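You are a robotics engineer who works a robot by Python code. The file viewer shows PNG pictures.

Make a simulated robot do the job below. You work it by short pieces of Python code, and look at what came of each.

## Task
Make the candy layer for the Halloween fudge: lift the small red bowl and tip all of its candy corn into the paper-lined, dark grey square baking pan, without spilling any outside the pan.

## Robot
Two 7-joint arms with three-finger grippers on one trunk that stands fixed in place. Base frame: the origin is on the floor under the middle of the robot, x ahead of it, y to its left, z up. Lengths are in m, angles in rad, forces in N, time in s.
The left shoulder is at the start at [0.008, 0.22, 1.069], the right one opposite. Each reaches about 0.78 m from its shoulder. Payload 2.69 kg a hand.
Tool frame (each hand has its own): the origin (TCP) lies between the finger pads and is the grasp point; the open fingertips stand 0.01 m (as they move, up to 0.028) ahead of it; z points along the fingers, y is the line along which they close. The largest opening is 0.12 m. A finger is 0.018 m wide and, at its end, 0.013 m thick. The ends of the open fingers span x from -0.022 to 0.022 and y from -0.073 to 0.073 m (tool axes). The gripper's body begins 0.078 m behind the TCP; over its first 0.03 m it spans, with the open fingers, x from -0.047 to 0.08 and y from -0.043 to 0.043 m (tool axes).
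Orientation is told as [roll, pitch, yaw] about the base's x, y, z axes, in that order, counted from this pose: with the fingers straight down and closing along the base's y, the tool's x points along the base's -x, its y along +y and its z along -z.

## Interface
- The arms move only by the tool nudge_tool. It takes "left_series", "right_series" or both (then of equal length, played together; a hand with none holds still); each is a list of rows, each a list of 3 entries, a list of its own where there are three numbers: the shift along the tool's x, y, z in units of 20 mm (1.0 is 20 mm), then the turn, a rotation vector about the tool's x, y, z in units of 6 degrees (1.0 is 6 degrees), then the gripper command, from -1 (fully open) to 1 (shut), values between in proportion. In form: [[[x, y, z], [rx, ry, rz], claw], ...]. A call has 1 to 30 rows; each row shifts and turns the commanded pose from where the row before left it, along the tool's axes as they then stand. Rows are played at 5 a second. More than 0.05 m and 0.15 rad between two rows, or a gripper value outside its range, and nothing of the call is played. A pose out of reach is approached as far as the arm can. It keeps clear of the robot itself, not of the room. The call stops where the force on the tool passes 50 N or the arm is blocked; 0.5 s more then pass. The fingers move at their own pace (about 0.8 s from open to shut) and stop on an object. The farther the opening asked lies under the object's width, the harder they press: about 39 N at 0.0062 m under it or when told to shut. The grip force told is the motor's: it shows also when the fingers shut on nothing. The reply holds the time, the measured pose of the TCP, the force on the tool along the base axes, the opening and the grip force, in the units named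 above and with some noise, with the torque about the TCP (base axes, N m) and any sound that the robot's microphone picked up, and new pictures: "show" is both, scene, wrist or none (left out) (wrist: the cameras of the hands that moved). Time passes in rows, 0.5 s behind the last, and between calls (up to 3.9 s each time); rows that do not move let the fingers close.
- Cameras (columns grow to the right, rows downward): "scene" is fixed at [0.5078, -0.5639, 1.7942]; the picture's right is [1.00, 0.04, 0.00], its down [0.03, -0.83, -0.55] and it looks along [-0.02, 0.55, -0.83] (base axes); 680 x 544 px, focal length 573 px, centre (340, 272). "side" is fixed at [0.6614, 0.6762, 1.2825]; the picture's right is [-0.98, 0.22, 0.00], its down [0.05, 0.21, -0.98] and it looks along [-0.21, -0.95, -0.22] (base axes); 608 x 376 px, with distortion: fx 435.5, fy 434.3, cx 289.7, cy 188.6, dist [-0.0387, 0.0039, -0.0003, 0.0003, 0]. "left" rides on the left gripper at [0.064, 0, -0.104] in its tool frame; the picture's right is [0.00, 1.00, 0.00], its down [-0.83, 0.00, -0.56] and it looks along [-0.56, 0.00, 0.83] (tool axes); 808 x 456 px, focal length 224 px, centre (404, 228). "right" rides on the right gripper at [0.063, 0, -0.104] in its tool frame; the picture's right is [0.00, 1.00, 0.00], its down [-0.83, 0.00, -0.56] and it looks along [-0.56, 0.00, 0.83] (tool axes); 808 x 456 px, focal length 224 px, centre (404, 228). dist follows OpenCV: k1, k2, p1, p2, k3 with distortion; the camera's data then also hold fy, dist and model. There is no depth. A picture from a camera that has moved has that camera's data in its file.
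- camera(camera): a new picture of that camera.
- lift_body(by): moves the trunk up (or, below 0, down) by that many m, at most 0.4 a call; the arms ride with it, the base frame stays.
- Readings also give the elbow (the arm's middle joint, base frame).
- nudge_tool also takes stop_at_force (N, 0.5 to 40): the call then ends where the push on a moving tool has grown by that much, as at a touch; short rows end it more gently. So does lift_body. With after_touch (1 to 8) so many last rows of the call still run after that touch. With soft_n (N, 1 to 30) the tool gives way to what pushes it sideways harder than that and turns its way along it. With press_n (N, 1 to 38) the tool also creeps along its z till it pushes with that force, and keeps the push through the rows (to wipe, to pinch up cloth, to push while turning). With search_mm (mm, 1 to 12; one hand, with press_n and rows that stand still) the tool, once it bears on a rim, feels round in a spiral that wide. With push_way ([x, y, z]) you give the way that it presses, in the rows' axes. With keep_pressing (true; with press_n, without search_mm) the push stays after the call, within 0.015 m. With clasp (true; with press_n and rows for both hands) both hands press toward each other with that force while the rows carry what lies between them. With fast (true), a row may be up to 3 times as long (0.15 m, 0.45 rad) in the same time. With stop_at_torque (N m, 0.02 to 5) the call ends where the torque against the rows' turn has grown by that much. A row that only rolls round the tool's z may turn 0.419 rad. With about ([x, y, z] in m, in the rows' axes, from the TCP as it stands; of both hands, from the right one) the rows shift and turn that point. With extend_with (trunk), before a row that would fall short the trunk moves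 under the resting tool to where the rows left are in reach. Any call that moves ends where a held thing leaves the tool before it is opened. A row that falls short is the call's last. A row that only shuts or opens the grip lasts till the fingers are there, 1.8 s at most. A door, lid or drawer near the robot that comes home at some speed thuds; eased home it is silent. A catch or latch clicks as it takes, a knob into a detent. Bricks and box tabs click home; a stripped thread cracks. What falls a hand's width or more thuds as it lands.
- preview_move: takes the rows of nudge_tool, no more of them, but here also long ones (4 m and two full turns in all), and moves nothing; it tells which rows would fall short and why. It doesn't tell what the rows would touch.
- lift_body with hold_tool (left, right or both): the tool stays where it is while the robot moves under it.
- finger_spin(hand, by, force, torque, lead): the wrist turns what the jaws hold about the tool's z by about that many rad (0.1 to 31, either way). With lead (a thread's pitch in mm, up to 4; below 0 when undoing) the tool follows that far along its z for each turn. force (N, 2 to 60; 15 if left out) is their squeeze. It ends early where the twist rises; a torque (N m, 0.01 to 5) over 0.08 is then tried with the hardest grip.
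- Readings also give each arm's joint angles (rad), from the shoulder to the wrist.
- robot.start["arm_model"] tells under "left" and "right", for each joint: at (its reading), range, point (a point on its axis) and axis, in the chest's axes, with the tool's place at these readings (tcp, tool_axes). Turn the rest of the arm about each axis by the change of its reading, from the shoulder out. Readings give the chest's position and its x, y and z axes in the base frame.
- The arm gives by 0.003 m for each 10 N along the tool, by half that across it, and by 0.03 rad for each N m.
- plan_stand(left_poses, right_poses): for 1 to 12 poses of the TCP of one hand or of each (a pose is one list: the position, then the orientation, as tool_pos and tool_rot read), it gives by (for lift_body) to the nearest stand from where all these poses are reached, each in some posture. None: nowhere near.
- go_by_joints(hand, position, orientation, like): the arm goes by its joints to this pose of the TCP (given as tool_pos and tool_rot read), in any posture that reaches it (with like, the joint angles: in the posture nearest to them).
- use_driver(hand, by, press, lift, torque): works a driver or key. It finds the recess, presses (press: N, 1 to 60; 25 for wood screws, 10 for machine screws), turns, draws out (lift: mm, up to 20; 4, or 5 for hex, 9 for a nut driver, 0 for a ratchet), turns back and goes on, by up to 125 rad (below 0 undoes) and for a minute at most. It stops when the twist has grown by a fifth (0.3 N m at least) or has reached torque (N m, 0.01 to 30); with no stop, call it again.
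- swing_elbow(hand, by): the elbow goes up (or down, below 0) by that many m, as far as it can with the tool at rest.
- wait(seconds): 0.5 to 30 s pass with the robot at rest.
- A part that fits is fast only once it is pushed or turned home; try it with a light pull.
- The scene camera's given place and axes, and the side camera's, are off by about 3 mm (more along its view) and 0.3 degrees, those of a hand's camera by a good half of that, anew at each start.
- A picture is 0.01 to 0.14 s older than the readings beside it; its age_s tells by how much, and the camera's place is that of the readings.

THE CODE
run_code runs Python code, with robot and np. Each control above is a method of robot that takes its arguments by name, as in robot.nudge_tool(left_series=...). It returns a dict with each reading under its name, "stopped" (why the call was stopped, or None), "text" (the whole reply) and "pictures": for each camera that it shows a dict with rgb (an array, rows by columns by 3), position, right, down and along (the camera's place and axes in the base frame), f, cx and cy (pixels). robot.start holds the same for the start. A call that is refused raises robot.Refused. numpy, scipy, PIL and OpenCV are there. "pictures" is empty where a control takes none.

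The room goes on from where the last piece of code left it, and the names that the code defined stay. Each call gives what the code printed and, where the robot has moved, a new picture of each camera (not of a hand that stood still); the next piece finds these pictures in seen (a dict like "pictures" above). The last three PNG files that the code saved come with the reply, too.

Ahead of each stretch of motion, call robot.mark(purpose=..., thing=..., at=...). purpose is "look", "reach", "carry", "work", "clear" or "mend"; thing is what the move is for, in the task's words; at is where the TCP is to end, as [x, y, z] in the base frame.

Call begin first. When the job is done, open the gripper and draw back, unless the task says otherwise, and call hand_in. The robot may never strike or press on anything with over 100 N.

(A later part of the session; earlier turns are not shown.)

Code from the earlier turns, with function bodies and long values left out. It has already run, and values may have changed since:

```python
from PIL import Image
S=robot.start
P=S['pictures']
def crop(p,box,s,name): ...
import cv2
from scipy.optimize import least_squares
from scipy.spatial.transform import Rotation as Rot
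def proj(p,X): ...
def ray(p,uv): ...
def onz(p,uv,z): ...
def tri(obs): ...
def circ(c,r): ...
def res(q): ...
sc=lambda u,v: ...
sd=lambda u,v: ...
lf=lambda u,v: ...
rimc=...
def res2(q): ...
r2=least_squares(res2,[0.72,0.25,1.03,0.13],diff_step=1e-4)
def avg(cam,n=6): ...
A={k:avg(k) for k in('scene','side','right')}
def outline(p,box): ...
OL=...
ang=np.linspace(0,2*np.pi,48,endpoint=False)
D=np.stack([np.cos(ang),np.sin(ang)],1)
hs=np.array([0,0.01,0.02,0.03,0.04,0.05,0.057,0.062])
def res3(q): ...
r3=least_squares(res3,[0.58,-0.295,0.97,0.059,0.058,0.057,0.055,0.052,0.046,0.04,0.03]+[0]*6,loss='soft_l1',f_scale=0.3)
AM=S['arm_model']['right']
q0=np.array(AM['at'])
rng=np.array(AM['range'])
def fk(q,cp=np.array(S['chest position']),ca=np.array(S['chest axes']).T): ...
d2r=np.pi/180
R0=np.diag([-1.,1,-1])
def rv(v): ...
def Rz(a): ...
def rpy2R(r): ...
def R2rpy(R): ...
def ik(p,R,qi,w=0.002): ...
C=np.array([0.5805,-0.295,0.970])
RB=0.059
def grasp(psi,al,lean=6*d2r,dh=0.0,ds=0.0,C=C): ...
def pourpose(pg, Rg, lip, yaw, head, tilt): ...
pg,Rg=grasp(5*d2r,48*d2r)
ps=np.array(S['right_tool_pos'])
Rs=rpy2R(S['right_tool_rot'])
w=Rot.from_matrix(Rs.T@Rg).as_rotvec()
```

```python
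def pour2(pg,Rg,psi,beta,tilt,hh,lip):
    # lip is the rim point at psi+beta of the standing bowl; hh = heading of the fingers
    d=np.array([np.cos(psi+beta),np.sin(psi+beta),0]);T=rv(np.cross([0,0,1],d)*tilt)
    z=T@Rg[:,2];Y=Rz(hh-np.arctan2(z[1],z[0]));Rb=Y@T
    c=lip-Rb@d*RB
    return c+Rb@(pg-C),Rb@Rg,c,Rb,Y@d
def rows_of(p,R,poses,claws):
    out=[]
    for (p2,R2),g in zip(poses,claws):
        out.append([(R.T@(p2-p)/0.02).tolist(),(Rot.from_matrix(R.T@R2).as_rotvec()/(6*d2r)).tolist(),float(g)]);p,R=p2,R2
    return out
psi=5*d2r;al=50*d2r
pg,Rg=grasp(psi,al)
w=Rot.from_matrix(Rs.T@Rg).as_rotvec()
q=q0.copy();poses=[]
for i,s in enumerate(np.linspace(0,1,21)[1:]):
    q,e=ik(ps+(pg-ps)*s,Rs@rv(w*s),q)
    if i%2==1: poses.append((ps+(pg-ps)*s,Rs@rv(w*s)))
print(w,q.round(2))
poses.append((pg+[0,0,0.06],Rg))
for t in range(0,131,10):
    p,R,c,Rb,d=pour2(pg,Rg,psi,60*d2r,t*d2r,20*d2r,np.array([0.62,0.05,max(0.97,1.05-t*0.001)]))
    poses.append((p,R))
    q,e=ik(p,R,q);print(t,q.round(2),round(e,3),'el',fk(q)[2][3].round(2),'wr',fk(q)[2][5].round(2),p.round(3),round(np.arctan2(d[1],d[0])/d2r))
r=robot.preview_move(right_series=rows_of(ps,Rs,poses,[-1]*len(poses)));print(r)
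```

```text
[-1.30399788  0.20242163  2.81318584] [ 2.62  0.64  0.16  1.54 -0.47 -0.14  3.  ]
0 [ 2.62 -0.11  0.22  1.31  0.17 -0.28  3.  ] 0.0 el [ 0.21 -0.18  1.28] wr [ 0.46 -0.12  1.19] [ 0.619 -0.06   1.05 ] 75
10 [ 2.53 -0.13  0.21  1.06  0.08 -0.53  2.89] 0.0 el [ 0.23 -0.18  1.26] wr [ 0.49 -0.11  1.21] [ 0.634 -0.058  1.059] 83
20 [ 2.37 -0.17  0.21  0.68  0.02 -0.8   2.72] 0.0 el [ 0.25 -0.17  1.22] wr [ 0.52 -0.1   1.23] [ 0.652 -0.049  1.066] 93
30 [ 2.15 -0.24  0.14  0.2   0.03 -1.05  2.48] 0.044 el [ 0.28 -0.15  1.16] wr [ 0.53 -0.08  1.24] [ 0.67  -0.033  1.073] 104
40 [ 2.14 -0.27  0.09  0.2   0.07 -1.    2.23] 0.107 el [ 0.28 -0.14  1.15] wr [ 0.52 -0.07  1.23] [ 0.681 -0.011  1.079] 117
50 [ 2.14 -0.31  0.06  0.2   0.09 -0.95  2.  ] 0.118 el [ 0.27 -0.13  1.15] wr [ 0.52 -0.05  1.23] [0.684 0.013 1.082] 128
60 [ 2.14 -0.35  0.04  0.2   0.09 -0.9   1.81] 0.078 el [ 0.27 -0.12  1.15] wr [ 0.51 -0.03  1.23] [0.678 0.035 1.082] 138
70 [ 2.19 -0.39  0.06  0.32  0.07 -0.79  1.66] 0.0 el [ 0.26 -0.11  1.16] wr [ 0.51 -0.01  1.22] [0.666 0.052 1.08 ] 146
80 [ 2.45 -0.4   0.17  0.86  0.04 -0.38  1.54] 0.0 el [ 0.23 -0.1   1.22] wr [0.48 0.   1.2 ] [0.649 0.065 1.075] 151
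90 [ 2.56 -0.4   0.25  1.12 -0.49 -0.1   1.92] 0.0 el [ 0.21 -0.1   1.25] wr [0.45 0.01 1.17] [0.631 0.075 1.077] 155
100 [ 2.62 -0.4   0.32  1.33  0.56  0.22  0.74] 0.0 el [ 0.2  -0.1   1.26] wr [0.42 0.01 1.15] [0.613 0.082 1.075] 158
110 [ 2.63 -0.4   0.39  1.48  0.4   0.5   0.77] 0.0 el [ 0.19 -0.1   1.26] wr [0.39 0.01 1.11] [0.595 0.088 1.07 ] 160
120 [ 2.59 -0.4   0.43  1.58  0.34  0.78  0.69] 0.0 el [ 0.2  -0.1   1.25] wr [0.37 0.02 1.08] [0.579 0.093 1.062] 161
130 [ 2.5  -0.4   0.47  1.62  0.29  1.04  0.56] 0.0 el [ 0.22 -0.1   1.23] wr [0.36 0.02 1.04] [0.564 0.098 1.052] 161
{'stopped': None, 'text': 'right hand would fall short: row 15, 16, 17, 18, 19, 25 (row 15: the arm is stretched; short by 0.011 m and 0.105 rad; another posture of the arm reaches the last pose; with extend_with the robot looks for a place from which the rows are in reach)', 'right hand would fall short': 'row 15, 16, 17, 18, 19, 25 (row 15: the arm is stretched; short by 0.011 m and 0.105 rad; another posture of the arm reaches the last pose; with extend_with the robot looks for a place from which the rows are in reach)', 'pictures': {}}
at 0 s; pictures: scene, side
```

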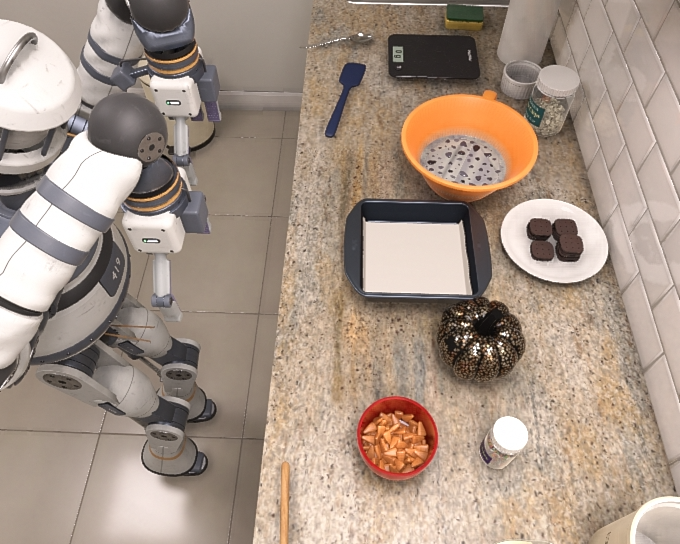

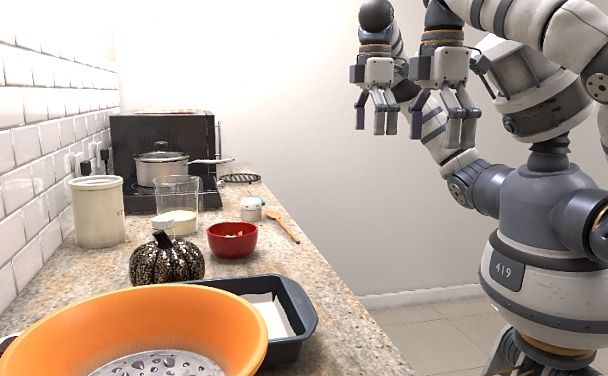

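```python
def swivel(q):
    pts=fk(q)[2];s,e,w=pts[1],pts[3],pts[5];n=(w-s)/np.linalg.norm(w-s)
    up=np.array([0,0,1.])-n*n[2];up/=np.linalg.norm(up);out=np.cross(n,up)
    return np.arctan2((e-s)@out,(e-s)@up)
def iks(p,R,qi,sw):
    def f(q):
        a,b,_,_=fk(q)
        return np.r_[(a-p)*5,Rot.from_matrix(b@R.T).as_rotvec(),0.02*(swivel(q)-sw)]
    r=least_squares(f,np.clip(qi,rng[:,0]+1e-3,rng[:,1]-1e-3),bounds=(rng[:,0],rng[:,1]))
    return r.x,np.linalg.norm(r.fun[:6])
def hpr(h,a,roll):
    z=np.array([np.sin(a),0,-np.cos(a)]);y=np.array([0,-1.,0]);x=np.cross(y,z)
    return Rz(h)@np.stack([x,y,z],1)@Rz(roll)
def tohpr(R):
    z=R[:,2];h=np.arctan2(z[1],z[0]);a=np.arccos(-z[2]);M=hpr(h,a,0).T@R
    return np.array([h,a,np.arctan2(M[1,0],M[0,0])])
psi=0*d2r;al=50*d2r
pg,Rg=grasp(psi,al);print(tohpr(Rg)/d2r)
ppre=pg-Rg[:,2]*0.09
for sw in (50,70,90):
    qp,e=iks(ppre,Rg,np.array([2.19,1.04,1.07,1.51,1.53,0.68,0.5]),sw*d2r);print('pre',sw,qp.round(2),e.round(3),swivel(q0)/d2r)
    for s in np.linspace(0,1,6):
        a=fk(q0+(qp-q0)*s);print('   ',a[0].round(2),a[1][:,2].round(2),a[2][3].round(2))
    q,e=iks(pg,Rg,qp,sw*d2r);print('g',q.round(2))
    cb=Rg.T@(C-pg);ub=Rg.T@np.array([0,0,1.])
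    h0=tohpr(Rg)
    for s in np.linspace(0,1,11):
        R=hpr(28*d2r,h0[1]+(90*d2r-h0[1])*s,h0[2]+(-135*d2r-h0[2])*s)
        u=R@ub;tilt=np.arccos(min(1,u[2]))
        d=np.array([u[0],u[1],0]) if s>0 else np.array([-.6,.8,0]);d/=np.linalg.norm(d)
        lipv=RB*(d*np.cos(tilt)-np.array([0,0,np.sin(tilt)]))
        p=np.array([0.63,0.05,max(0.97,1.05-tilt/d2r*0.001)])-lipv-R@cb
        q,e=iks(p,R,q,sw*d2r)
        gam=np.arccos(np.dot(lipv/RB,R@cb/np.linalg.norm(cb)))
        print(round(tilt/d2r),round(np.arctan2(d[1],d[0])/d2r),round(gam/d2r),q.round(2),round(e,3),'el',fk(q)[2][3].round(2),'wr',fk(q)[2][5].round(2),p.round(3))
```

```text
[ 5.01257342 50.26286506  7.8124217 ]
pre 50 [2.97 0.95 0.28 1.87 1.58 0.51 0.82] 0.0 68.14381127466444
    [ 0.3  -0.17  1.21] [ 0. -0. -1.] [ 0.14 -0.35  1.3 ]
    [ 0.3  -0.08  1.21] [-0.09  0.57 -0.82] [ 0.13 -0.37  1.29]
    [ 0.36 -0.05  1.27] [ 0.06  0.93 -0.35] [ 0.12 -0.39  1.28]
    [ 0.47 -0.11  1.29] [0.51 0.86 0.01] [ 0.11 -0.41  1.26]
    [ 0.55 -0.24  1.21] [ 0.89  0.43 -0.12] [ 0.1  -0.44  1.24]
    [ 0.51 -0.36  1.03] [ 0.77  0.07 -0.64] [ 0.09 -0.45  1.23]
g [2.58 0.81 0.41 1.6  1.55 0.34 0.87]
0 127 14 [2.14 0.07 0.92 0.62 2.38 0.71 0.03] 0.0 el [ 0.28 -0.22  1.17] wr [ 0.54 -0.13  1.19] [ 0.687 -0.048  1.05 ]
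12 142 20 [ 2.07 -0.04  0.93  0.39  2.47  0.72 -0.33] 0.0 el [ 0.29 -0.19  1.15] wr [ 0.55 -0.12  1.19] [ 0.703 -0.032  1.061]
24 145 15 [ 2.1  -0.01  0.93  0.51  2.41  0.6  -0.5 ] 0.0 el [ 0.29 -0.2   1.16] wr [ 0.54 -0.11  1.19] [ 0.705 -0.02   1.072]
37 148 10 [ 2.14  0.03  0.94  0.67  2.28  0.47 -0.59] 0.0 el [ 0.28 -0.21  1.17] wr [ 0.53 -0.1   1.18] [ 0.701 -0.006  1.081]
50 151 6 [ 2.18  0.07  0.95  0.85  1.98  0.34 -0.53] 0.0 el [ 0.28 -0.22  1.18] wr [ 0.51 -0.08  1.18] [0.691 0.01  1.087]
63 153 1 [ 2.22  0.11  0.96  1.03  1.43  0.28 -0.21] 0.0 el [ 0.27 -0.23  1.19] wr [ 0.49 -0.07  1.16] [0.675 0.027 1.089]
77 156 5 [2.23 0.13 0.96 1.2  0.8  0.32 0.17] 0.0 el [ 0.27 -0.24  1.19] wr [ 0.47 -0.06  1.14] [0.656 0.043 1.084]
90 159 10 [2.24 0.14 0.97 1.34 0.45 0.45 0.27] 0.0 el [ 0.27 -0.24  1.2 ] wr [ 0.44 -0.04  1.13] [0.634 0.059 1.083]
103 162 17 [2.24 0.14 0.98 1.46 0.25 0.59 0.21] 0.0 el [ 0.27 -0.24  1.2 ] wr [ 0.42 -0.03  1.11] [0.611 0.073 1.079]
116 166 25 [2.22 0.13 0.97 1.57 0.11 0.75 0.09] 0.0 el [ 0.27 -0.24  1.19] wr [ 0.4  -0.02  1.08] [0.59  0.084 1.068]
128 172 35 [ 2.18  0.11  0.95  1.64 -0.02  0.91 -0.07] 0.0 el [ 0.28 -0.23  1.18] wr [ 0.38 -0.01  1.05] [0.571 0.09  1.052]
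pre 70 [2.87 1.09 0.48 1.87 1.48 0.67 0.81] 0.0 68.14381127466444
    [ 0.3  -0.17  1.21] [ 0. -0. -1.] [ 0.14 -0.35  1.3 ]
    [ 0.31 -0.08  1.22] [-0.06  0.61 -0.79] [ 0.13 -0.38  1.28]
    [ 0.36 -0.05  1.28] [ 0.11  0.95 -0.28] [ 0.13 -0.4   1.26]
    [ 0.47 -0.12  1.31] [0.55 0.83 0.1 ] [ 0.12 -0.43  1.24]
    [ 0.55 -0.26  1.22] [ 0.92  0.39 -0.07] [ 0.11 -0.45  1.22]
    [ 0.51 -0.36  1.03] [ 0.77  0.07 -0.64] [ 0.09 -0.47  1.19]
g [2.34 1.01 0.85 1.6  1.37 0.6  0.81]
0 127 14 [2.05 0.11 1.26 0.62 1.98 0.8  0.12] 0.0 el [ 0.29 -0.23  1.15] wr [ 0.54 -0.13  1.19] [ 0.687 -0.048  1.05 ]
12 142 20 [ 2.01 -0.01  1.27  0.39  2.08  0.77 -0.26] 0.0 el [ 0.29 -0.19  1.14] wr [ 0.55 -0.12  1.19] [ 0.703 -0.032  1.061]
24 145 15 [ 2.03  0.03  1.27  0.51  2.    0.67 -0.41] 0.0 el [ 0.29 -0.2   1.15] wr [ 0.54 -0.11  1.19] [ 0.705 -0.02   1.072]
37 148 10 [ 2.05  0.08  1.28  0.67  1.85  0.57 -0.48] 0.0 el [ 0.29 -0.22  1.15] wr [ 0.53 -0.1   1.18] [ 0.701 -0.006  1.081]
50 151 6 [ 2.06  0.13  1.28  0.85  1.6   0.49 -0.45] 0.0 el [ 0.29 -0.23  1.16] wr [ 0.51 -0.08  1.18] [0.691 0.01  1.087]
63 153 1 [ 2.07  0.18  1.29  1.03  1.24  0.45 -0.33] 0.0 el [ 0.29 -0.25  1.16] wr [ 0.49 -0.07  1.16] [0.675 0.027 1.089]
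77 156 5 [ 2.06  0.21  1.29  1.2   0.84  0.48 -0.18] 0.0 el [ 0.29 -0.26  1.15] wr [ 0.47 -0.06  1.14] [0.656 0.043 1.084]
90 159 10 [ 2.05  0.23  1.29  1.34  0.55  0.56 -0.14] 0.0 el [ 0.29 -0.26  1.15] wr [ 0.44 -0.04  1.13] [0.634 0.059 1.083]
103 162 17 [ 2.03  0.24  1.28  1.46  0.32  0.66 -0.18] 0.0 el [ 0.29 -0.26  1.15] wr [ 0.42 -0.03  1.11] [0.611 0.073 1.079]
116 166 25 [ 2.    0.23  1.27  1.57  0.13  0.78 -0.28] 0.0 el [ 0.29 -0.26  1.14] wr [ 0.4  -0.02  1.08] [0.59  0.084 1.068]
128 172 35 [ 1.95  0.23  1.24  1.64 -0.04  0.9  -0.41] 0.0 el [ 0.29 -0.26  1.12] wr [ 0.38 -0.01  1.05] [0.571 0.09  1.052]
pre 90 [2.33 1.27 1.2  1.86 1.33 0.95 0.74] 0.0 68.14381127466444
    [ 0.3  -0.17  1.21] [ 0. -0. -1.] [ 0.14 -0.35  1.3 ]
    [ 0.31 -0.07  1.23] [-0.07  0.69 -0.72] [ 0.15 -0.38  1.27]
    [ 0.37 -0.05  1.32] [ 0.1   0.99 -0.09] [ 0.15 -0.42  1.23]
    [ 0.48 -0.14  1.34] [0.57 0.77 0.28] [ 0.14 -0.45  1.19]
    [ 0.56 -0.27  1.23] [0.95 0.32 0.01] [ 0.13 -0.47  1.16]
    [ 0.51 -0.36  1.03] [ 0.77  0.07 -0.64] [ 0.11 -0.49  1.12]
g [1.89 1.1  1.5  1.6  1.22 0.85 0.7 ]
0 127 14 [1.95 0.13 1.61 0.62 1.63 0.9  0.16] 0.0 el [ 0.29 -0.23  1.13] wr [ 0.54 -0.13  1.19] [ 0.687 -0.048  1.05 ]
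12 142 20 [ 1.95 -0.    1.61  0.39  1.71  0.84 -0.23] 0.0 el [ 0.29 -0.19  1.13] wr [ 0.55 -0.12  1.19] [ 0.703 -0.032  1.061]
24 145 15 [ 1.94  0.04  1.61  0.51  1.64  0.76 -0.38] 0.0 el [ 0.29 -0.2   1.13] wr [ 0.54 -0.11  1.19] [ 0.705 -0.02   1.072]
37 148 10 [ 1.94  0.09  1.62  0.67  1.5   0.69 -0.46] 0.0 el [ 0.29 -0.22  1.13] wr [ 0.53 -0.1   1.18] [ 0.701 -0.006  1.081]
50 151 6 [ 1.92  0.15  1.62  0.85  1.31  0.64 -0.48] 0.0 el [ 0.3  -0.24  1.13] wr [ 0.51 -0.08  1.18] [0.691 0.01  1.087]
63 153 1 [ 1.9   0.2   1.63  1.03  1.06  0.61 -0.47] 0.0 el [ 0.3  -0.25  1.12] wr [ 0.49 -0.07  1.16] [0.675 0.027 1.089]
77 156 5 [ 1.87  0.23  1.62  1.2   0.79  0.63 -0.45] 0.0 el [ 0.3  -0.26  1.11] wr [ 0.47 -0.06  1.14] [0.656 0.043 1.084]
90 159 10 [ 1.84  0.25  1.62  1.34  0.55  0.67 -0.47] 0.0 el [ 0.3  -0.27  1.1 ] wr [ 0.44 -0.04  1.13] [0.634 0.059 1.083]
103 162 17 [ 1.8   0.26  1.61  1.46  0.34  0.74 -0.54] 0.0 el [ 0.3  -0.27  1.09] wr [ 0.42 -0.03  1.11] [0.611 0.073 1.079]
116 166 25 [ 1.76  0.27  1.59  1.57  0.14  0.82 -0.63] 0.0 el [ 0.3  -0.27  1.08] wr [ 0.4  -0.02  1.08] [0.59  0.084 1.068]
128 172 35 [ 1.7   0.27  1.55  1.64 -0.05  0.89 -0.75] 0.0 el [ 0.3  -0.27  1.06] wr [ 0.38 -0.01  1.05] [0.571 0.09  1.052]
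at 0 s; pictures: none, as the robot has not moved
```

```python
from scipy.optimize import minimize
pg,Rg=grasp(0,50*d2r,ds=-0.0066)
ppre=pg+np.array([-0.035,-0.006,0.06])
qp,e=iks(ppre,Rg,np.array([2.3,1.04,1.07,1.51,1.53,0.68,0.5]),72*d2r);print(ppre,qp.round(2),e)
def jac(q):
    p,R,pts,ax=fk(q);return p,R,np.vstack([np.cross(ax,p-pts).T,ax.T])
def dls(p,R,q,n=3):
    for _ in range(n):
        a,b,J=jac(q);e=np.r_[p-a,Rot.from_matrix(R@b.T).as_rotvec()]
        q=q+J.T@np.linalg.solve(J@J.T+1e-5*np.eye(6),e)
    return q
def sim(v):
    q=q0.copy()
    for s in np.linspace(0,1,7)[1:]: q=dls(ps+v[:3]*s,Rs@rv(v[3:]*s),q,2)
    F=[fk(q+(qp-q)*s) for s in np.linspace(0,1,8)]
    L=np.linalg.norm(v[:3])+sum(np.linalg.norm(F[i+1][0]-F[i][0]) for i in range(7))
    A_=np.linalg.norm(v[3:])+sum(Rot.from_matrix(F[i+1][1].T@F[i][1]).magnitude() for i in range(7))
    return q,F,L,A_
def cost(v):
    q,F,L,A_=sim(v);return L+0.1*A_+5*max(0,q[5]+0.55)**2+5*max(0,q[0]-2.85)**2+5*max(0,q[3]-2.3)**2
w=Rot.from_matrix(Rs.T@Rg).as_rotvec()
if w[2]<0: w=w*(1-2*np.pi/np.linalg.norm(w))
v0=np.r_[(ppre-ps)*0.6,w*0.6]
o=minimize(cost,v0,method='BFGS',options=dict(maxiter=25))
q,F,L,A_=sim(o.x);print(o.x.round(3),q.round(2),L,A_,np.linalg.norm(ppre-ps))
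for f in F: print(f[0].round(3),f[1][:,2].round(2),f[2][3].round(2),f[2][5].round(2))
```

```text
[ 0.5389 -0.356   1.03  ] [2.68 1.07 0.67 1.74 1.51 0.7  0.74] 2.5972393991139963e-10
[ 0.136 -0.126 -0.146 -2.097  0.07   1.201] [ 2.55  1.68  0.55  2.03  0.95 -0.54 -0.13] 0.369172710289851 3.86160596817636 0.3529010767906496
[ 0.435 -0.308  1.068] [0.75 0.57 0.33] [ 0.01 -0.51  1.04] [ 0.27 -0.43  1.  ]
[ 0.469 -0.316  1.057] [0.83 0.53 0.18] [ 0.03 -0.51  1.06] [ 0.29 -0.43  1.02]
[ 0.497 -0.324  1.047] [0.88 0.48 0.02] [ 0.05 -0.51  1.08] [ 0.3  -0.43  1.04]
[ 0.519 -0.332  1.038] [ 0.9   0.41 -0.13] [ 0.06 -0.51  1.1 ] [ 0.32 -0.42  1.07]
[ 0.533 -0.341  1.032] [ 0.9   0.33 -0.27] [ 0.08 -0.5   1.12] [ 0.33 -0.41  1.09]
[ 0.542 -0.348  1.028] [ 0.88  0.25 -0.41] [ 0.09 -0.49  1.14] [ 0.35 -0.4   1.12]
[ 0.543 -0.353  1.028] [ 0.83  0.16 -0.53] [ 0.11 -0.48  1.16] [ 0.36 -0.39  1.14]
[ 0.539 -0.356  1.03 ] [ 0.77  0.07 -0.64] [ 0.12 -0.47  1.18] [ 0.37 -0.37  1.17]
at 0 s; pictures: none, as the robot has not moved
```

```python
def cost(v):
    q,F,L,A_=sim(v);return L+0.1*A_+5*max(0,q[5]+0.6)**2+5*max(0,q[0]-2.85)**2+5*max(0,q[3]-2.3)**2+5*max(0,F[0][1][2,2]+0.25)**2
o=minimize(cost,o.x,method='BFGS',options=dict(maxiter=25))
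q,F,L,A_=sim(o.x);print(o.x.round(3),q.round(2),L,A_,swivel(q)/d2r)
for f in F: print(f[0].round(3),f[1][:,2].round(2),f[2][3].round(2),f[2][5].round(2))
v=o.x
for sw in (60,75,90,105):
    qm,e=iks(ps+v[:3],Rs@rv(v[3:]),q,sw*d2r)
    F=[fk(qm+(qp-qm)*s) for s in np.linspace(0,1,8)]
    print(sw,qm.round(2),round(e,4),sum(np.linalg.norm(F[i+1][0]-F[i][0]) for i in range(7)).round(3),np.min([f[0] for f in F],0).round(3),np.max([f[0] for f in F],0).round(3))
print(robot.preview_move(right_series=rows_of(ps,Rs,[(ps+v[:3]*s,Rs@rv(v[3:]*s)) for s in np.linspace(0,1,16)[1:]],[0.4]*15))['text'])
```

```text
[ 0.136 -0.071 -0.188 -1.436  0.17   1.162] [ 2.25  1.48  1.03  1.92 -0.31 -0.59  1.08] 0.5047206418900045 3.557666042100364 86.90133215975747
[ 0.434 -0.244  1.023] [ 0.53  0.82 -0.22] [ 0.06 -0.51  1.08] [ 0.32 -0.42  1.07]
[ 0.473 -0.251  1.063] [ 0.66  0.75 -0.09] [ 0.07 -0.51  1.09] [ 0.33 -0.42  1.08]
[ 0.509 -0.268  1.088] [ 0.78  0.63 -0.03] [ 0.09 -0.5   1.11] [ 0.34 -0.41  1.09]
[ 0.54  -0.292  1.097] [ 0.87  0.49 -0.05] [ 0.1  -0.5   1.12] [ 0.35 -0.4   1.11]
[ 0.56  -0.316  1.092] [ 0.93  0.34 -0.14] [ 0.1  -0.49  1.13] [ 0.35 -0.39  1.12]
[ 0.568 -0.337  1.075] [ 0.94  0.21 -0.28] [ 0.11 -0.48  1.15] [ 0.36 -0.38  1.14]
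[ 0.561 -0.351  1.052] [ 0.88  0.12 -0.46] [ 0.12 -0.48  1.17] [ 0.37 -0.38  1.15]
[ 0.539 -0.356  1.03 ] [ 0.77  0.07 -0.64] [ 0.12 -0.47  1.18] [ 0.37 -0.37  1.17]
60 [ 2.97  1.18  0.07  1.91  0.43 -0.61  0.46] 0.0004 0.212 [ 0.434 -0.357  1.023] [ 0.557 -0.244  1.065]
75 [ 2.88  1.34  0.28  1.91  0.07 -0.57  0.76] 0.0 0.239 [ 0.434 -0.362  1.023] [ 0.559 -0.244  1.083]
90 [ 1.79  1.49  1.53  1.91 -0.4  -0.61  1.15] 0.0 0.271 [ 0.434 -0.356  1.023] [ 0.572 -0.243  1.098]
105 [ 0.83  1.43  2.57  1.91 -0.62 -0.67  1.34] 0.0001 0.311 [ 0.434 -0.356  1.023] [ 0.579 -0.233  1.107]
every row is in reach
at 0 s; pictures: scene, side
```

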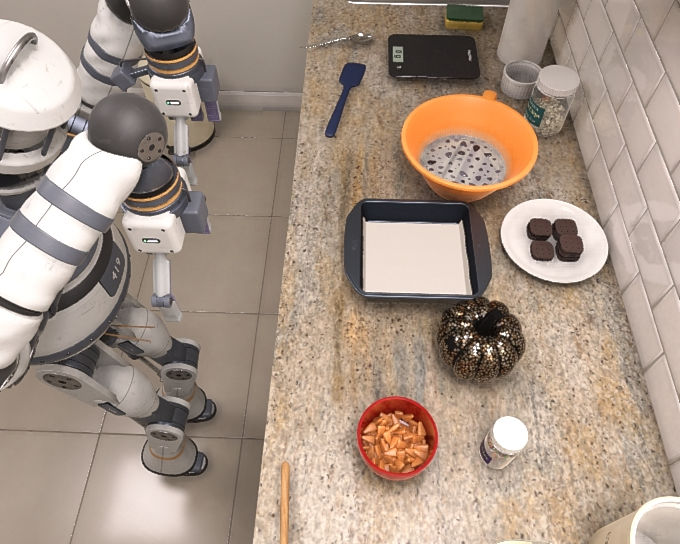

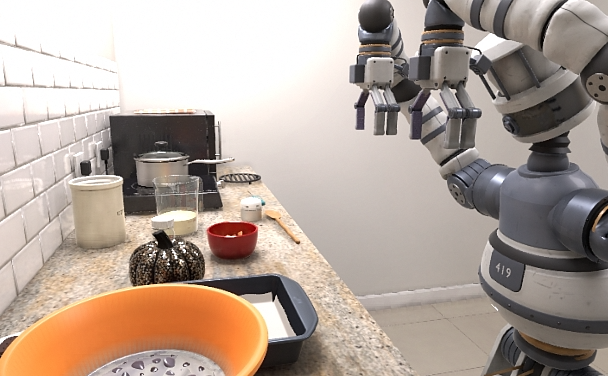

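```python
pm=np.array([0.44,-0.275,1.10])
def f(q): return np.r_[(fk(q)[0]-pm)*5,q[5]+0.55,q[4]-0.4,q[6]-0.75,swivel(q)-70*d2r]
qm=least_squares(f,[2.7,1.2,0.6,1.9,0.4,-0.55,0.6]).x;Rm=Rot.from_matrix(fk(qm)[1]).as_matrix()
print(qm.round(2),Rm.round(2))
for s in np.linspace(0,1,6): print(fk(qm+(qp-qm)*s)[0].round(3))
def ease(n,a=0.25):
    t=(np.arange(n)+0.5)/n;v=np.minimum(1,np.minimum(t,1-t)/a);return np.cumsum(v)/v.sum()
def line(p,R,p2,R2,n,a=0.25):
    w=Rot.from_matrix(R.T@R2).as_rotvec();return [(p+(p2-p)*s,R@rv(w*s)) for s in ease(n,a)]
claw=lambda w:1-2*w/0.12
cmd=[ps.copy(),Rs.copy()]
def brief(r):
    print({k:v for k,v in r.items() if k not in('text','pictures') and not k.startswith('left')})
def play(poses,claws,**kw):
    if np.isscalar(claws): claws=[claws]*len(poses)
    r=robot.nudge_tool(right_series=rows_of(cmd[0],cmd[1],poses,claws),**kw)
    if r['stopped']: cmd[:]=[np.array(r['right_tool_pos']),rpy2R(r['right_tool_rot'])]
    else: cmd[:]=[poses[-1][0].copy(),poses[-1][1].copy()]
    brief(r);print('err',(np.array(r['right_tool_pos'])-poses[-1][0]).round(4),Rot.from_matrix(rpy2R(r['right_tool_rot'])@poses[-1][1].T).as_rotvec().round(3))
    return r
angm=Rot.from_matrix(Rs.T@Rm).magnitude();n=int(np.ceil(angm/0.145/0.88));print(angm,n)
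poses=line(ps,Rs,pm,Rm,n,0.12);cl=np.linspace(-1,claw(0.034),n+1)[1:]
t=robot.preview_move(right_series=rows_of(ps,Rs,poses,cl))['text'];print(t)
if 'every row' in t:
    robot.mark(purpose='reach',thing='small red bowl',at=pg.round(3).tolist())
    r=play(poses,cl)
    qn=np.array(r['right_joint angles']);print(swivel(qn)/d2r)
    for s in np.linspace(0,1,6): print(fk(qn+(qp-qn)*s)[0].round(3))
```

```text
[ 3.31  1.19 -0.09  1.92  0.4  -0.55  0.75] [[-0.39  0.65  0.65]
 [ 0.48 -0.46  0.75]
 [ 0.79  0.6  -0.13]]
[ 0.44  -0.275  1.1  ]
[ 0.49  -0.304  1.12 ]
[ 0.527 -0.333  1.122]
[ 0.549 -0.356  1.105]
[ 0.553 -0.365  1.071]
[ 0.539 -0.356  1.03 ]
2.056230199905642 17
every row is in reach
{'stopped': None, 't': 3.8, 'right_tool_pos': [0.4403, -0.2751, 1.0986], 'right_tool_rot': [1.36, 0.904, -0.883], 'right_wrist_force': [-0.2, 0.1, -0.4], 'right_wrist_torque': [0.02, -0.03, 0.0], 'right_grip_width': 0.0334, 'right_finger_force': 0.0, 'right_joint angles': [2.487, 1.545, 1.002, 1.918, -0.461, -0.567, 1.466], 'right_elbow': [0.0406, -0.5101, 1.0786], "right joints allow a turn about the tool's z of": [1.396, -4.363], 'trunk travel left (down, up)': [-0.431, 0.007], 'chest position': [-0.0137, 0.0003, 1.0734], 'chest axes': [[0.9872, 0.0, -0.1595], [0.0, 1.0, 0.0], [0.1595, 0.0, 0.9872]]}
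err [ 0.0003 -0.0001 -0.0014] [ 0.004 -0.003 -0.001]
95.69341245428791
[ 0.441 -0.276  1.097]
[ 0.482 -0.281  1.145]
[ 0.525 -0.306  1.159]
[ 0.558 -0.335  1.135]
[ 0.565 -0.355  1.086]
[ 0.539 -0.356  1.03 ]
at 4 s; pictures: scene, right, side
```

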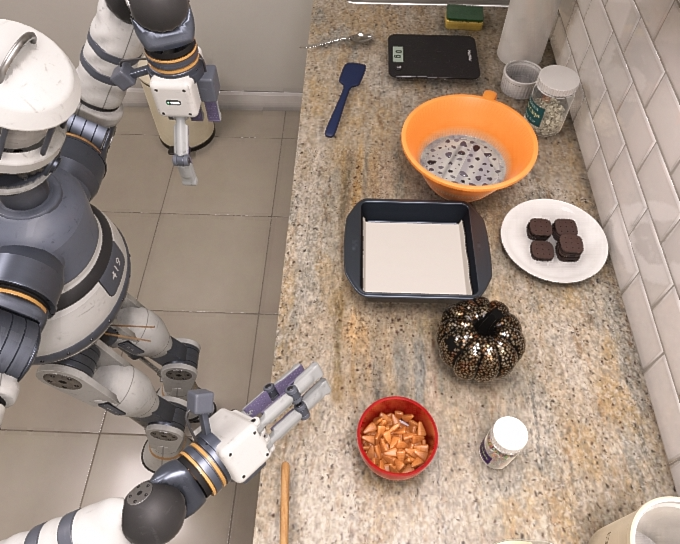

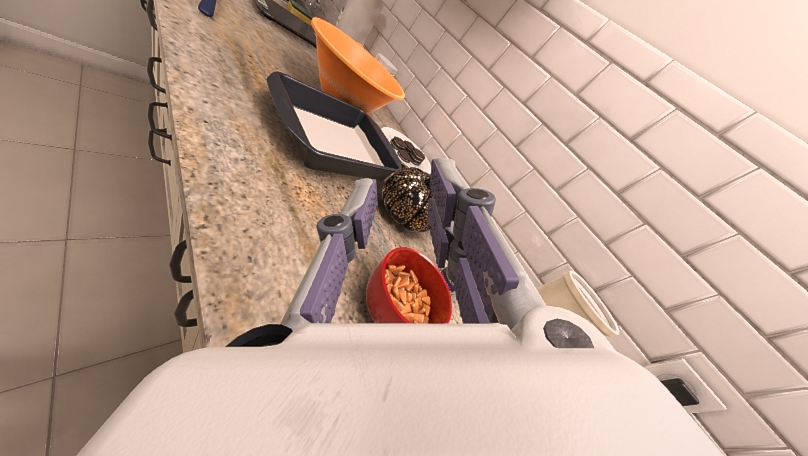

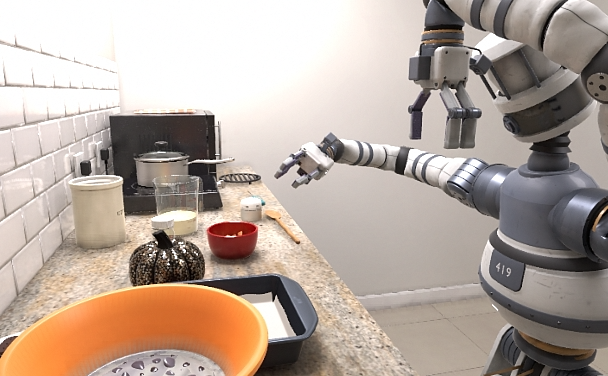

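```python
Pm=dict(seen)
r=robot.go_by_joints(hand='right',position=ppre.tolist(),orientation=R2rpy(Rg).tolist(),like=qp.tolist());brief(r)
cmd[:]=[ppre.copy(),Rg.copy()]
print((np.array(r['right_tool_pos'])-ppre).round(4),Rot.from_matrix(rpy2R(r['right_tool_rot'])@Rg.T).as_rotvec().round(3))
```

```text
{'stopped': None, 't': 6.5, 'right_tool_pos': [0.5377, -0.3562, 1.0307], 'right_tool_rot': [-0.155, 0.87, 3.025], 'right_wrist_force': [0.7, 0.4, 0.2], 'right_wrist_torque': [-0.04, 0.01, -0.01], 'right_grip_width': 0.0334, 'right_finger_force': 0.1, 'right_joint angles': [2.67, 1.077, 0.691, 1.745, 1.496, 0.709, 0.742], 'right_elbow': [0.1165, -0.4692, 1.1796], 'trunk travel left (down, up)': [-0.431, 0.007], 'chest position': [-0.0117, 0.0004, 1.0711], 'chest axes': [[0.9865, 0.0, -0.164], [0.0, 1.0, 0.0001], [0.164, -0.0001, 0.9865]]}
[-0.0012 -0.0002  0.0007] [-0.005 -0.003  0.002]
at 6 s; pictures: scene, right, side
```

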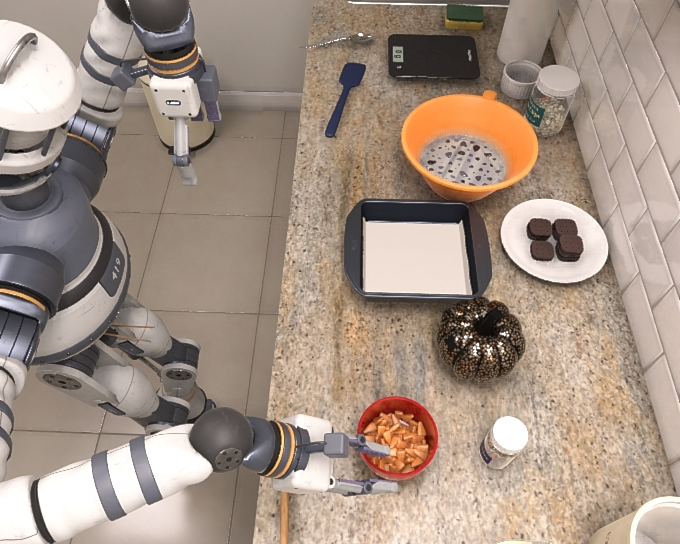

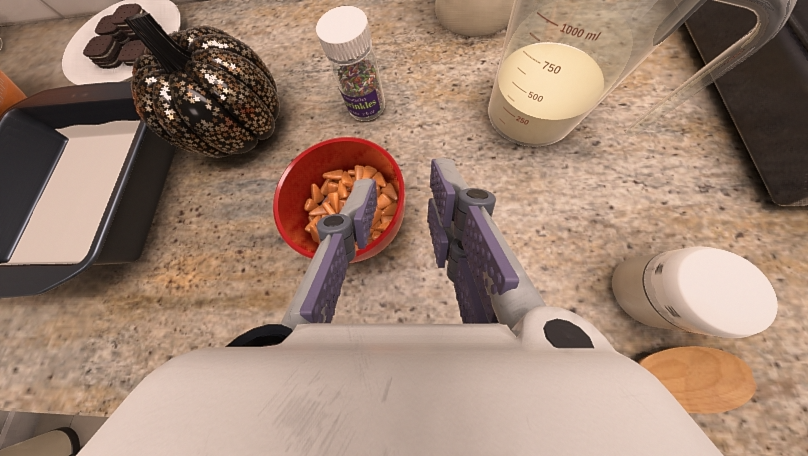

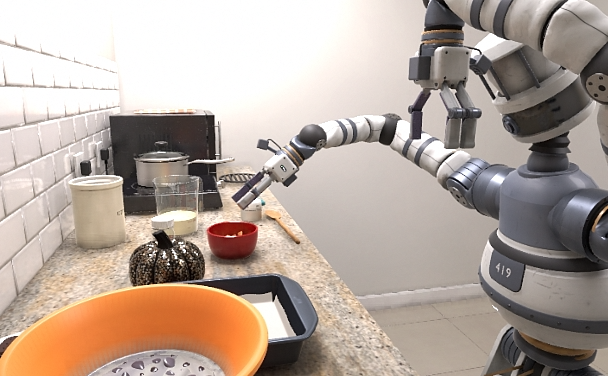

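```python
Pp=dict(seen)
def over(p,box,s,name,curves=()):
    im=cv2.resize(np.asarray(p['rgb']).astype(np.uint8)[box[1]:box[3],box[0]:box[2]],None,fx=s,fy=s,interpolation=cv2.INTER_CUBIC)
    for c in curves:
        for u in (proj(p,c)-box[:2])*s: cv2.circle(im,(int(u[0]),int(u[1])),1,(0,255,0),-1)
    Image.fromarray(im).save(name)
over(Pp['right'],(265,125,425,275),7,'a.png',[circ(C,RB)[::15]])
over(Pm['right'],(355,235,465,335),10,'b.png',[circ(C,RB)[::15]])
over(A['scene'],(350,390,450,490),10,'c.png',[circ(C,RB)[::15]])
```

```text
at 6 s; pictures: a.png, b.png, c.png
```

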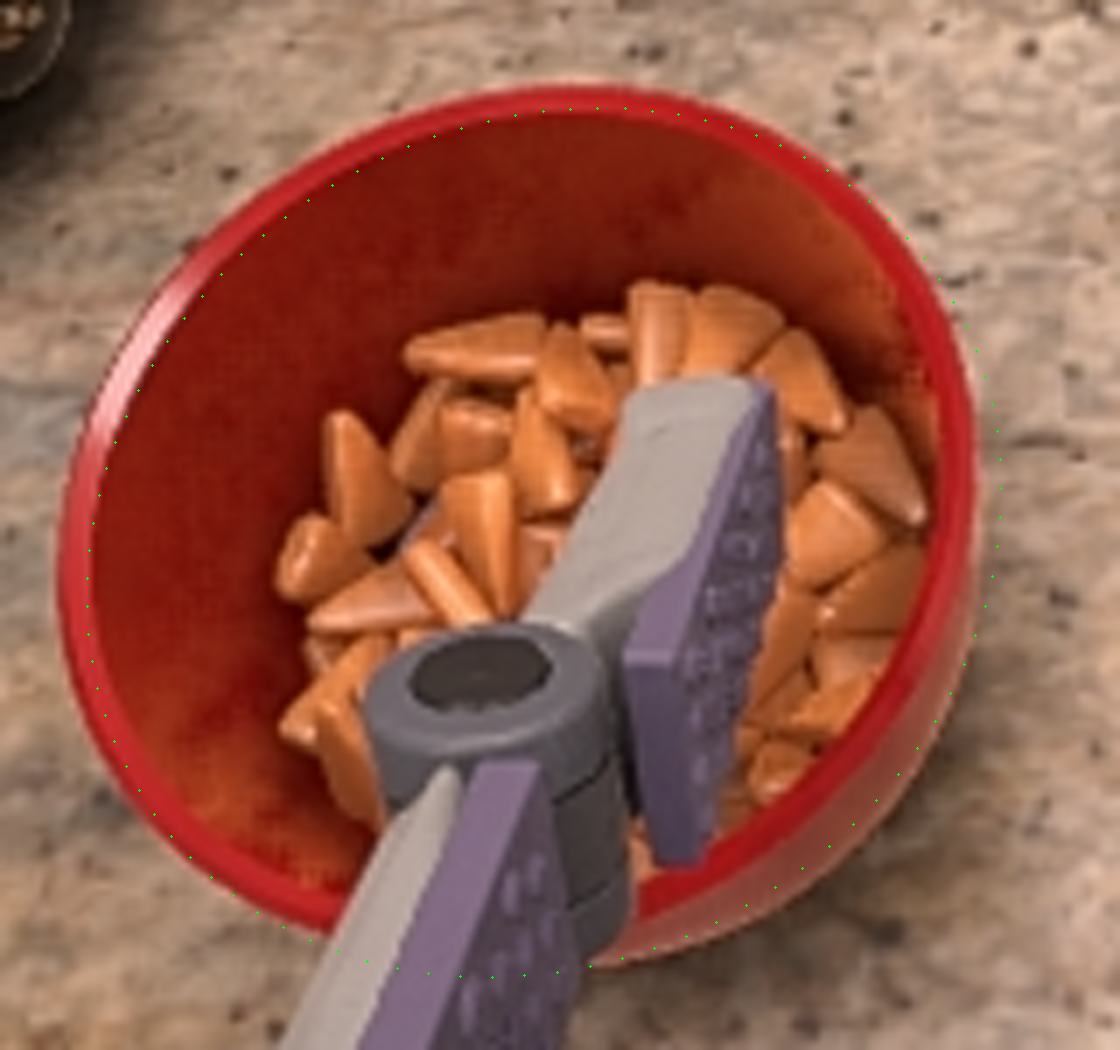

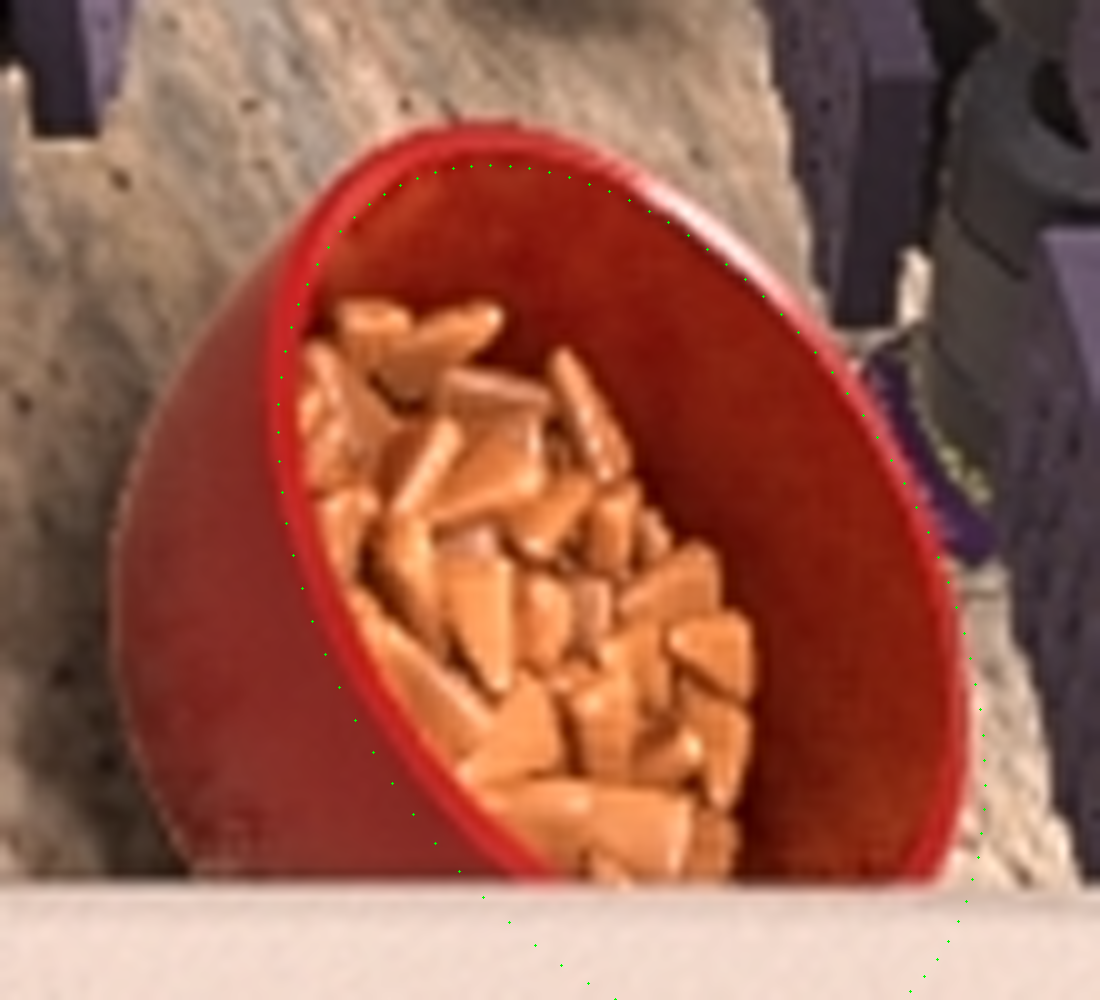

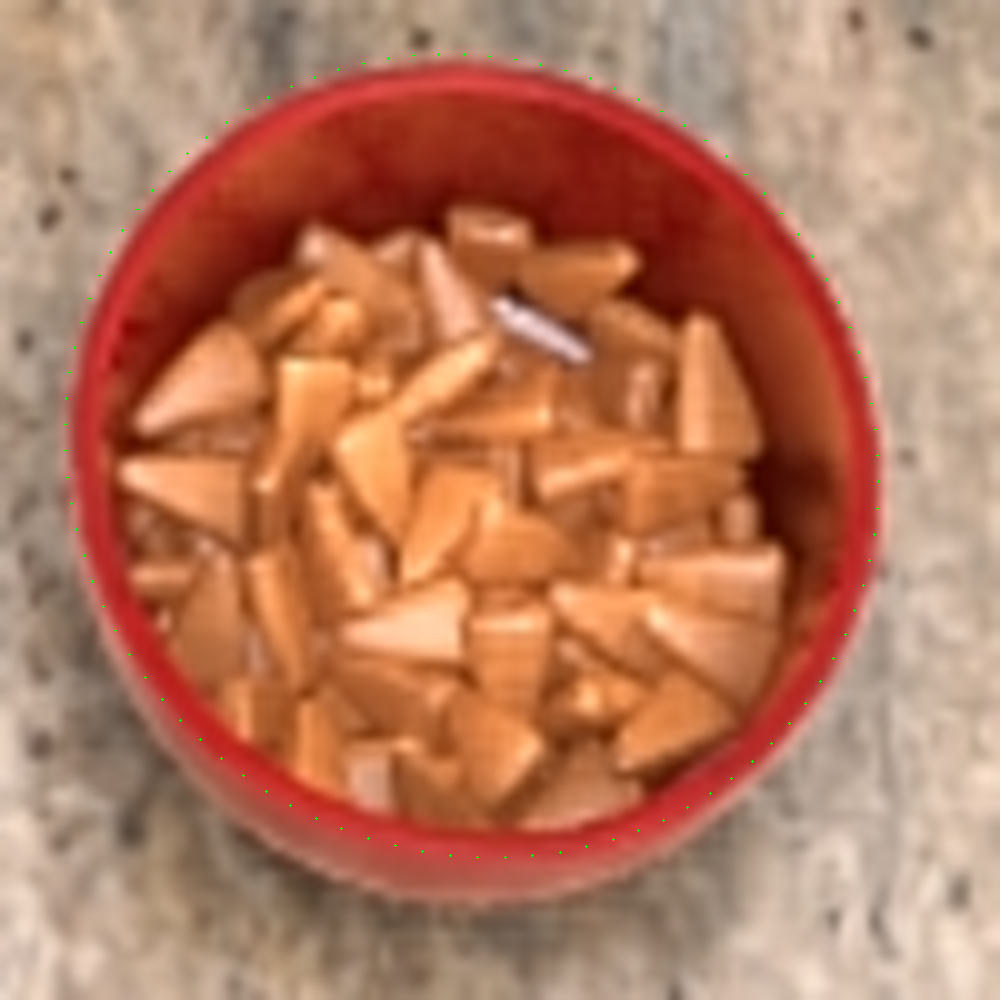

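```python
a_=lambda u,v:np.array([u,v])/7+[265,125]
b_=lambda u,v:np.array([u,v])/10+[355,235]
c_=lambda u,v:np.array([u,v])/10+[350,390]
# middle line of the rim
obs=[(Pp['right'],[a_(*u) for u in [(75,570),(170,300),(350,162),(580,100),(800,165),(920,320),(958,470),(905,665),(780,820),(660,895),(300,908),(140,775)]],1),
(Pm['right'],[b_(*u) for u in [(283,380),(345,195),(490,138),(680,213),(850,390),(955,700),(930,860),(520,860),(400,735),(315,560)]],1),
(A['scene'],[c_(*u) for u in [(90,440),(460,78),(862,470),(490,845),(200,190),(750,205),(240,745),(750,745)]],0.5),
(P['right'],list(np.array([(195,470),(500,690),(728,520),(440,308)])/10+[300,220]),0.5),
(P['side'],list(np.array([(180,305),(670,285),(430,219),(410,368)])/10+[190,200]),0.5)]
def res4(q): return [w*np.min(np.linalg.norm(proj(p,circ(q[:3],q[3]))-u,axis=1)) for p,us,w in obs for u in us]
r4=least_squares(res4,[0.583,-0.293,0.973,0.056],diff_step=1e-4);print(r4.x.round(4),np.round(r4.fun,1))
o_=obs;obs=o_[:2]+[o_[3]]
r5=least_squares(res4,[0.583,-0.293,0.973,0.056],diff_step=1e-4);print(r5.x.round(4),np.round(r5.fun,1));obs=o_
for pa,pb,pc in [((410,352),(562,352),(698,315)),((340,415),(497,312),(632,255)),((838,428),(722,805),(622,762)),((503,612),(435,522),(425,430))]:
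    print(tri([(Pp['right'],a_(*pa)),(Pm['right'],b_(*pb)),(A['scene'],c_(*pc))]))
print(tri([(Pp['right'],a_(828,485)),(A['scene'],c_(538,745))]),tri([(Pp['right'],a_(828,612)),(A['scene'],c_(405,748))]))
print('pan',tri([(Pp['right'],np.array([88,265])),sc(150,545),sd(845,328),lf(392,175)]))
```

```text
[ 0.5835 -0.2907  0.9692  0.0574] [0.1 0.7 0.4 0.7 0.8 0.6 0.4 0.  0.1 0.2 0.1 0.7 0.6 1.4 1.2 0.3 0.1 1.
 1.4 1.1 0.1 0.  0.4 1.9 1.2 1.4 1.3 1.9 1.2 0.4 0.7 1.1 0.9 0.9 0.2 0.5
 1.  1.2]
[ 0.5843 -0.2901  0.9682  0.0578] [0.2 0.4 0.7 0.4 0.6 0.6 0.6 0.3 0.5 0.5 0.1 0.8 0.1 0.8 0.9 0.3 0.1 0.7
 1.  1.3 0.3 0.4 0.9 1.1 1.2 0.8]
(array([ 0.61943039, -0.26038778,  0.93967534]), [array([-0.1,  1.6]), array([1.1, 2.3]), array([ 0.7, -2.5])])
(array([ 0.60918354, -0.25138706,  0.94037221]), [array([0.4, 1.3]), array([0.9, 2.1]), array([ 0.5, -2.6])])
(array([ 0.60591117, -0.32777933,  0.93715486]), [array([0.7, 0.6]), array([0.4, 1.9]), array([ 0.7, -2.4])])
(array([ 0.57755763, -0.27885504,  0.93854237]), [array([0.2, 0.9]), array([0.7, 3. ]), array([ 0.7, -3. ])])
(array([ 0.59193487, -0.32989771,  0.94740801]), [array([2.1, 0.5]), array([ 0.3, -1.5])]) (array([ 0.57279336, -0.33080396,  0.94756785]), [array([2.4, 0.7]), array([ 0.4, -1.7])])
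pan (array([ 0.5224058 , -0.04375044,  0.95634011]), [array([3.1, 2.8]), array([ 0.2, -3.1]), array([-0.7,  1.4]), array([-2.1,  0.8])])
at 6 s; pictures: none, as the robot has not moved
```

```python
C=np.array([0.5838,-0.2907,0.969])
pg,Rg=grasp(0,50*d2r,ds=-0.0066,dh=0.0,C=C);print(pg)
robot.mark(purpose='reach',thing='small red bowl',at=pg.round(3).tolist())
r=play(line(cmd[0],cmd[1],pg,Rg,8,0.35),np.linspace(claw(0.034),claw(0.027),8))
```

```text
[ 0.5772 -0.3457  0.969 ]
{'stopped': None, 't': 8.5, 'right_tool_pos': [0.579, -0.3439, 0.9683], 'right_tool_rot': [-0.167, 0.868, 3.015], 'right_wrist_force': [0.1, 0.4, -0.1], 'right_wrist_torque': [-0.01, 0.0, 0.02], 'right_grip_width': 0.0274, 'right_finger_force': 0.0, 'right_joint angles': [2.449, 0.958, 0.682, 1.625, 1.401, 0.517, 0.862], 'right_elbow': [0.1612, -0.4456, 1.1715], "right joints allow a turn about the tool's z of": [2.094, -6.283], 'trunk travel left (down, up)': [-0.431, 0.007], 'chest position': [-0.0115, 0.0005, 1.0711], 'chest axes': [[0.9864, 0.0, -0.1642], [0.0, 1.0, 0.0], [0.1642, 0.0, 0.9864]]}
err [ 0.0018  0.0018 -0.0007] [ 0.003 -0.002  0.001]
at 9 s; pictures: scene, right, side
```

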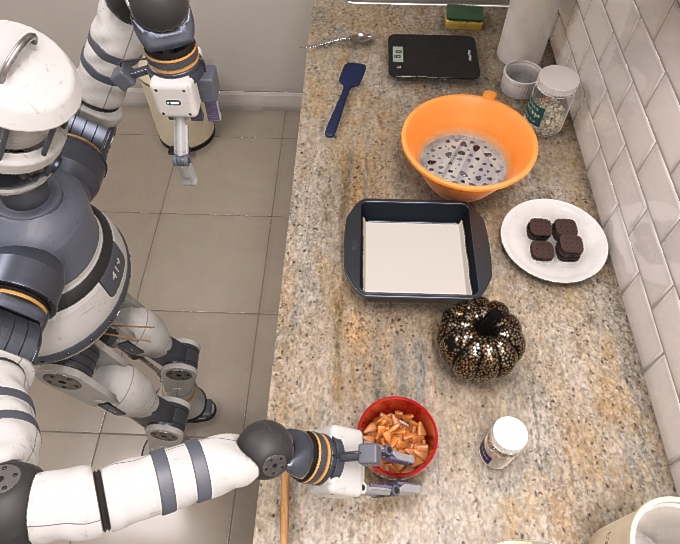

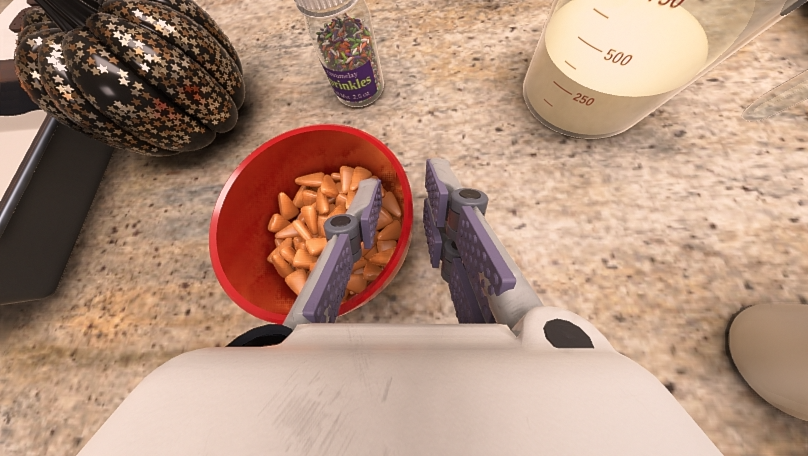

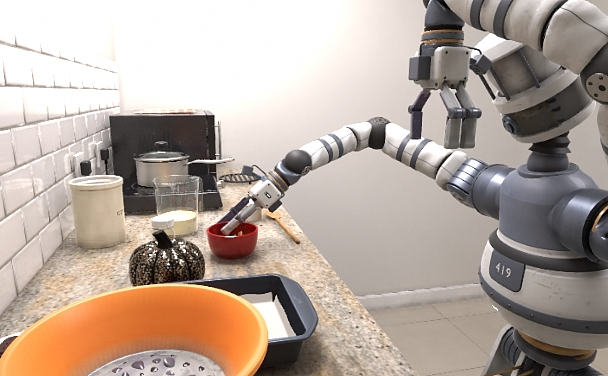

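```python
Pg0=dict(seen)
cmd[0]=np.array(r['right_tool_pos'])
r=play([(pg+[0.001,0.0003,-0.0005],Rg)]*5,[claw(0.018),claw(0.012),1,1,1])
p=robot.camera(camera='right')['pictures']['right']
over(Pg0['right'],(195,110,475,335),4,'a.png',[circ(C,0.057)[::15]])
over(p,(195,110,475,335),4,'b.png',[circ(C,0.057)[::15]])
```

```text
{'stopped': None, 't': 10.3, 'right_tool_pos': [0.5778, -0.3469, 0.9686], 'right_tool_rot': [-0.155, 0.867, 3.025], 'right_wrist_force': [-0.7, -0.1, 0.5], 'right_mean force': [0.04, -0.17, -0.3], 'right_wrist_torque': [-0.2, 0.04, 0.0], 'right_grip_width': 0.0084, 'right_finger_force': 38.2, 'right_joint angles': [2.454, 0.958, 0.681, 1.627, 1.398, 0.522, 0.857], 'right_elbow': [0.1599, -0.4477, 1.1738], "right joints allow a turn about the tool's z of": [2.094, -3.84], 'trunk travel left (down, up)': [-0.431, 0.007], 'chest position': [-0.0113, 0.0004, 1.0711], 'chest axes': [[0.9864, 0.0, -0.1645], [0.0, 1.0, 0.0001], [0.1645, -0.0001, 0.9864]]}
err [-0.0004 -0.0015  0.0001] [-0.005 -0.     0.002]
at 10 s; pictures: scene, right, side, a.png, b.png
```

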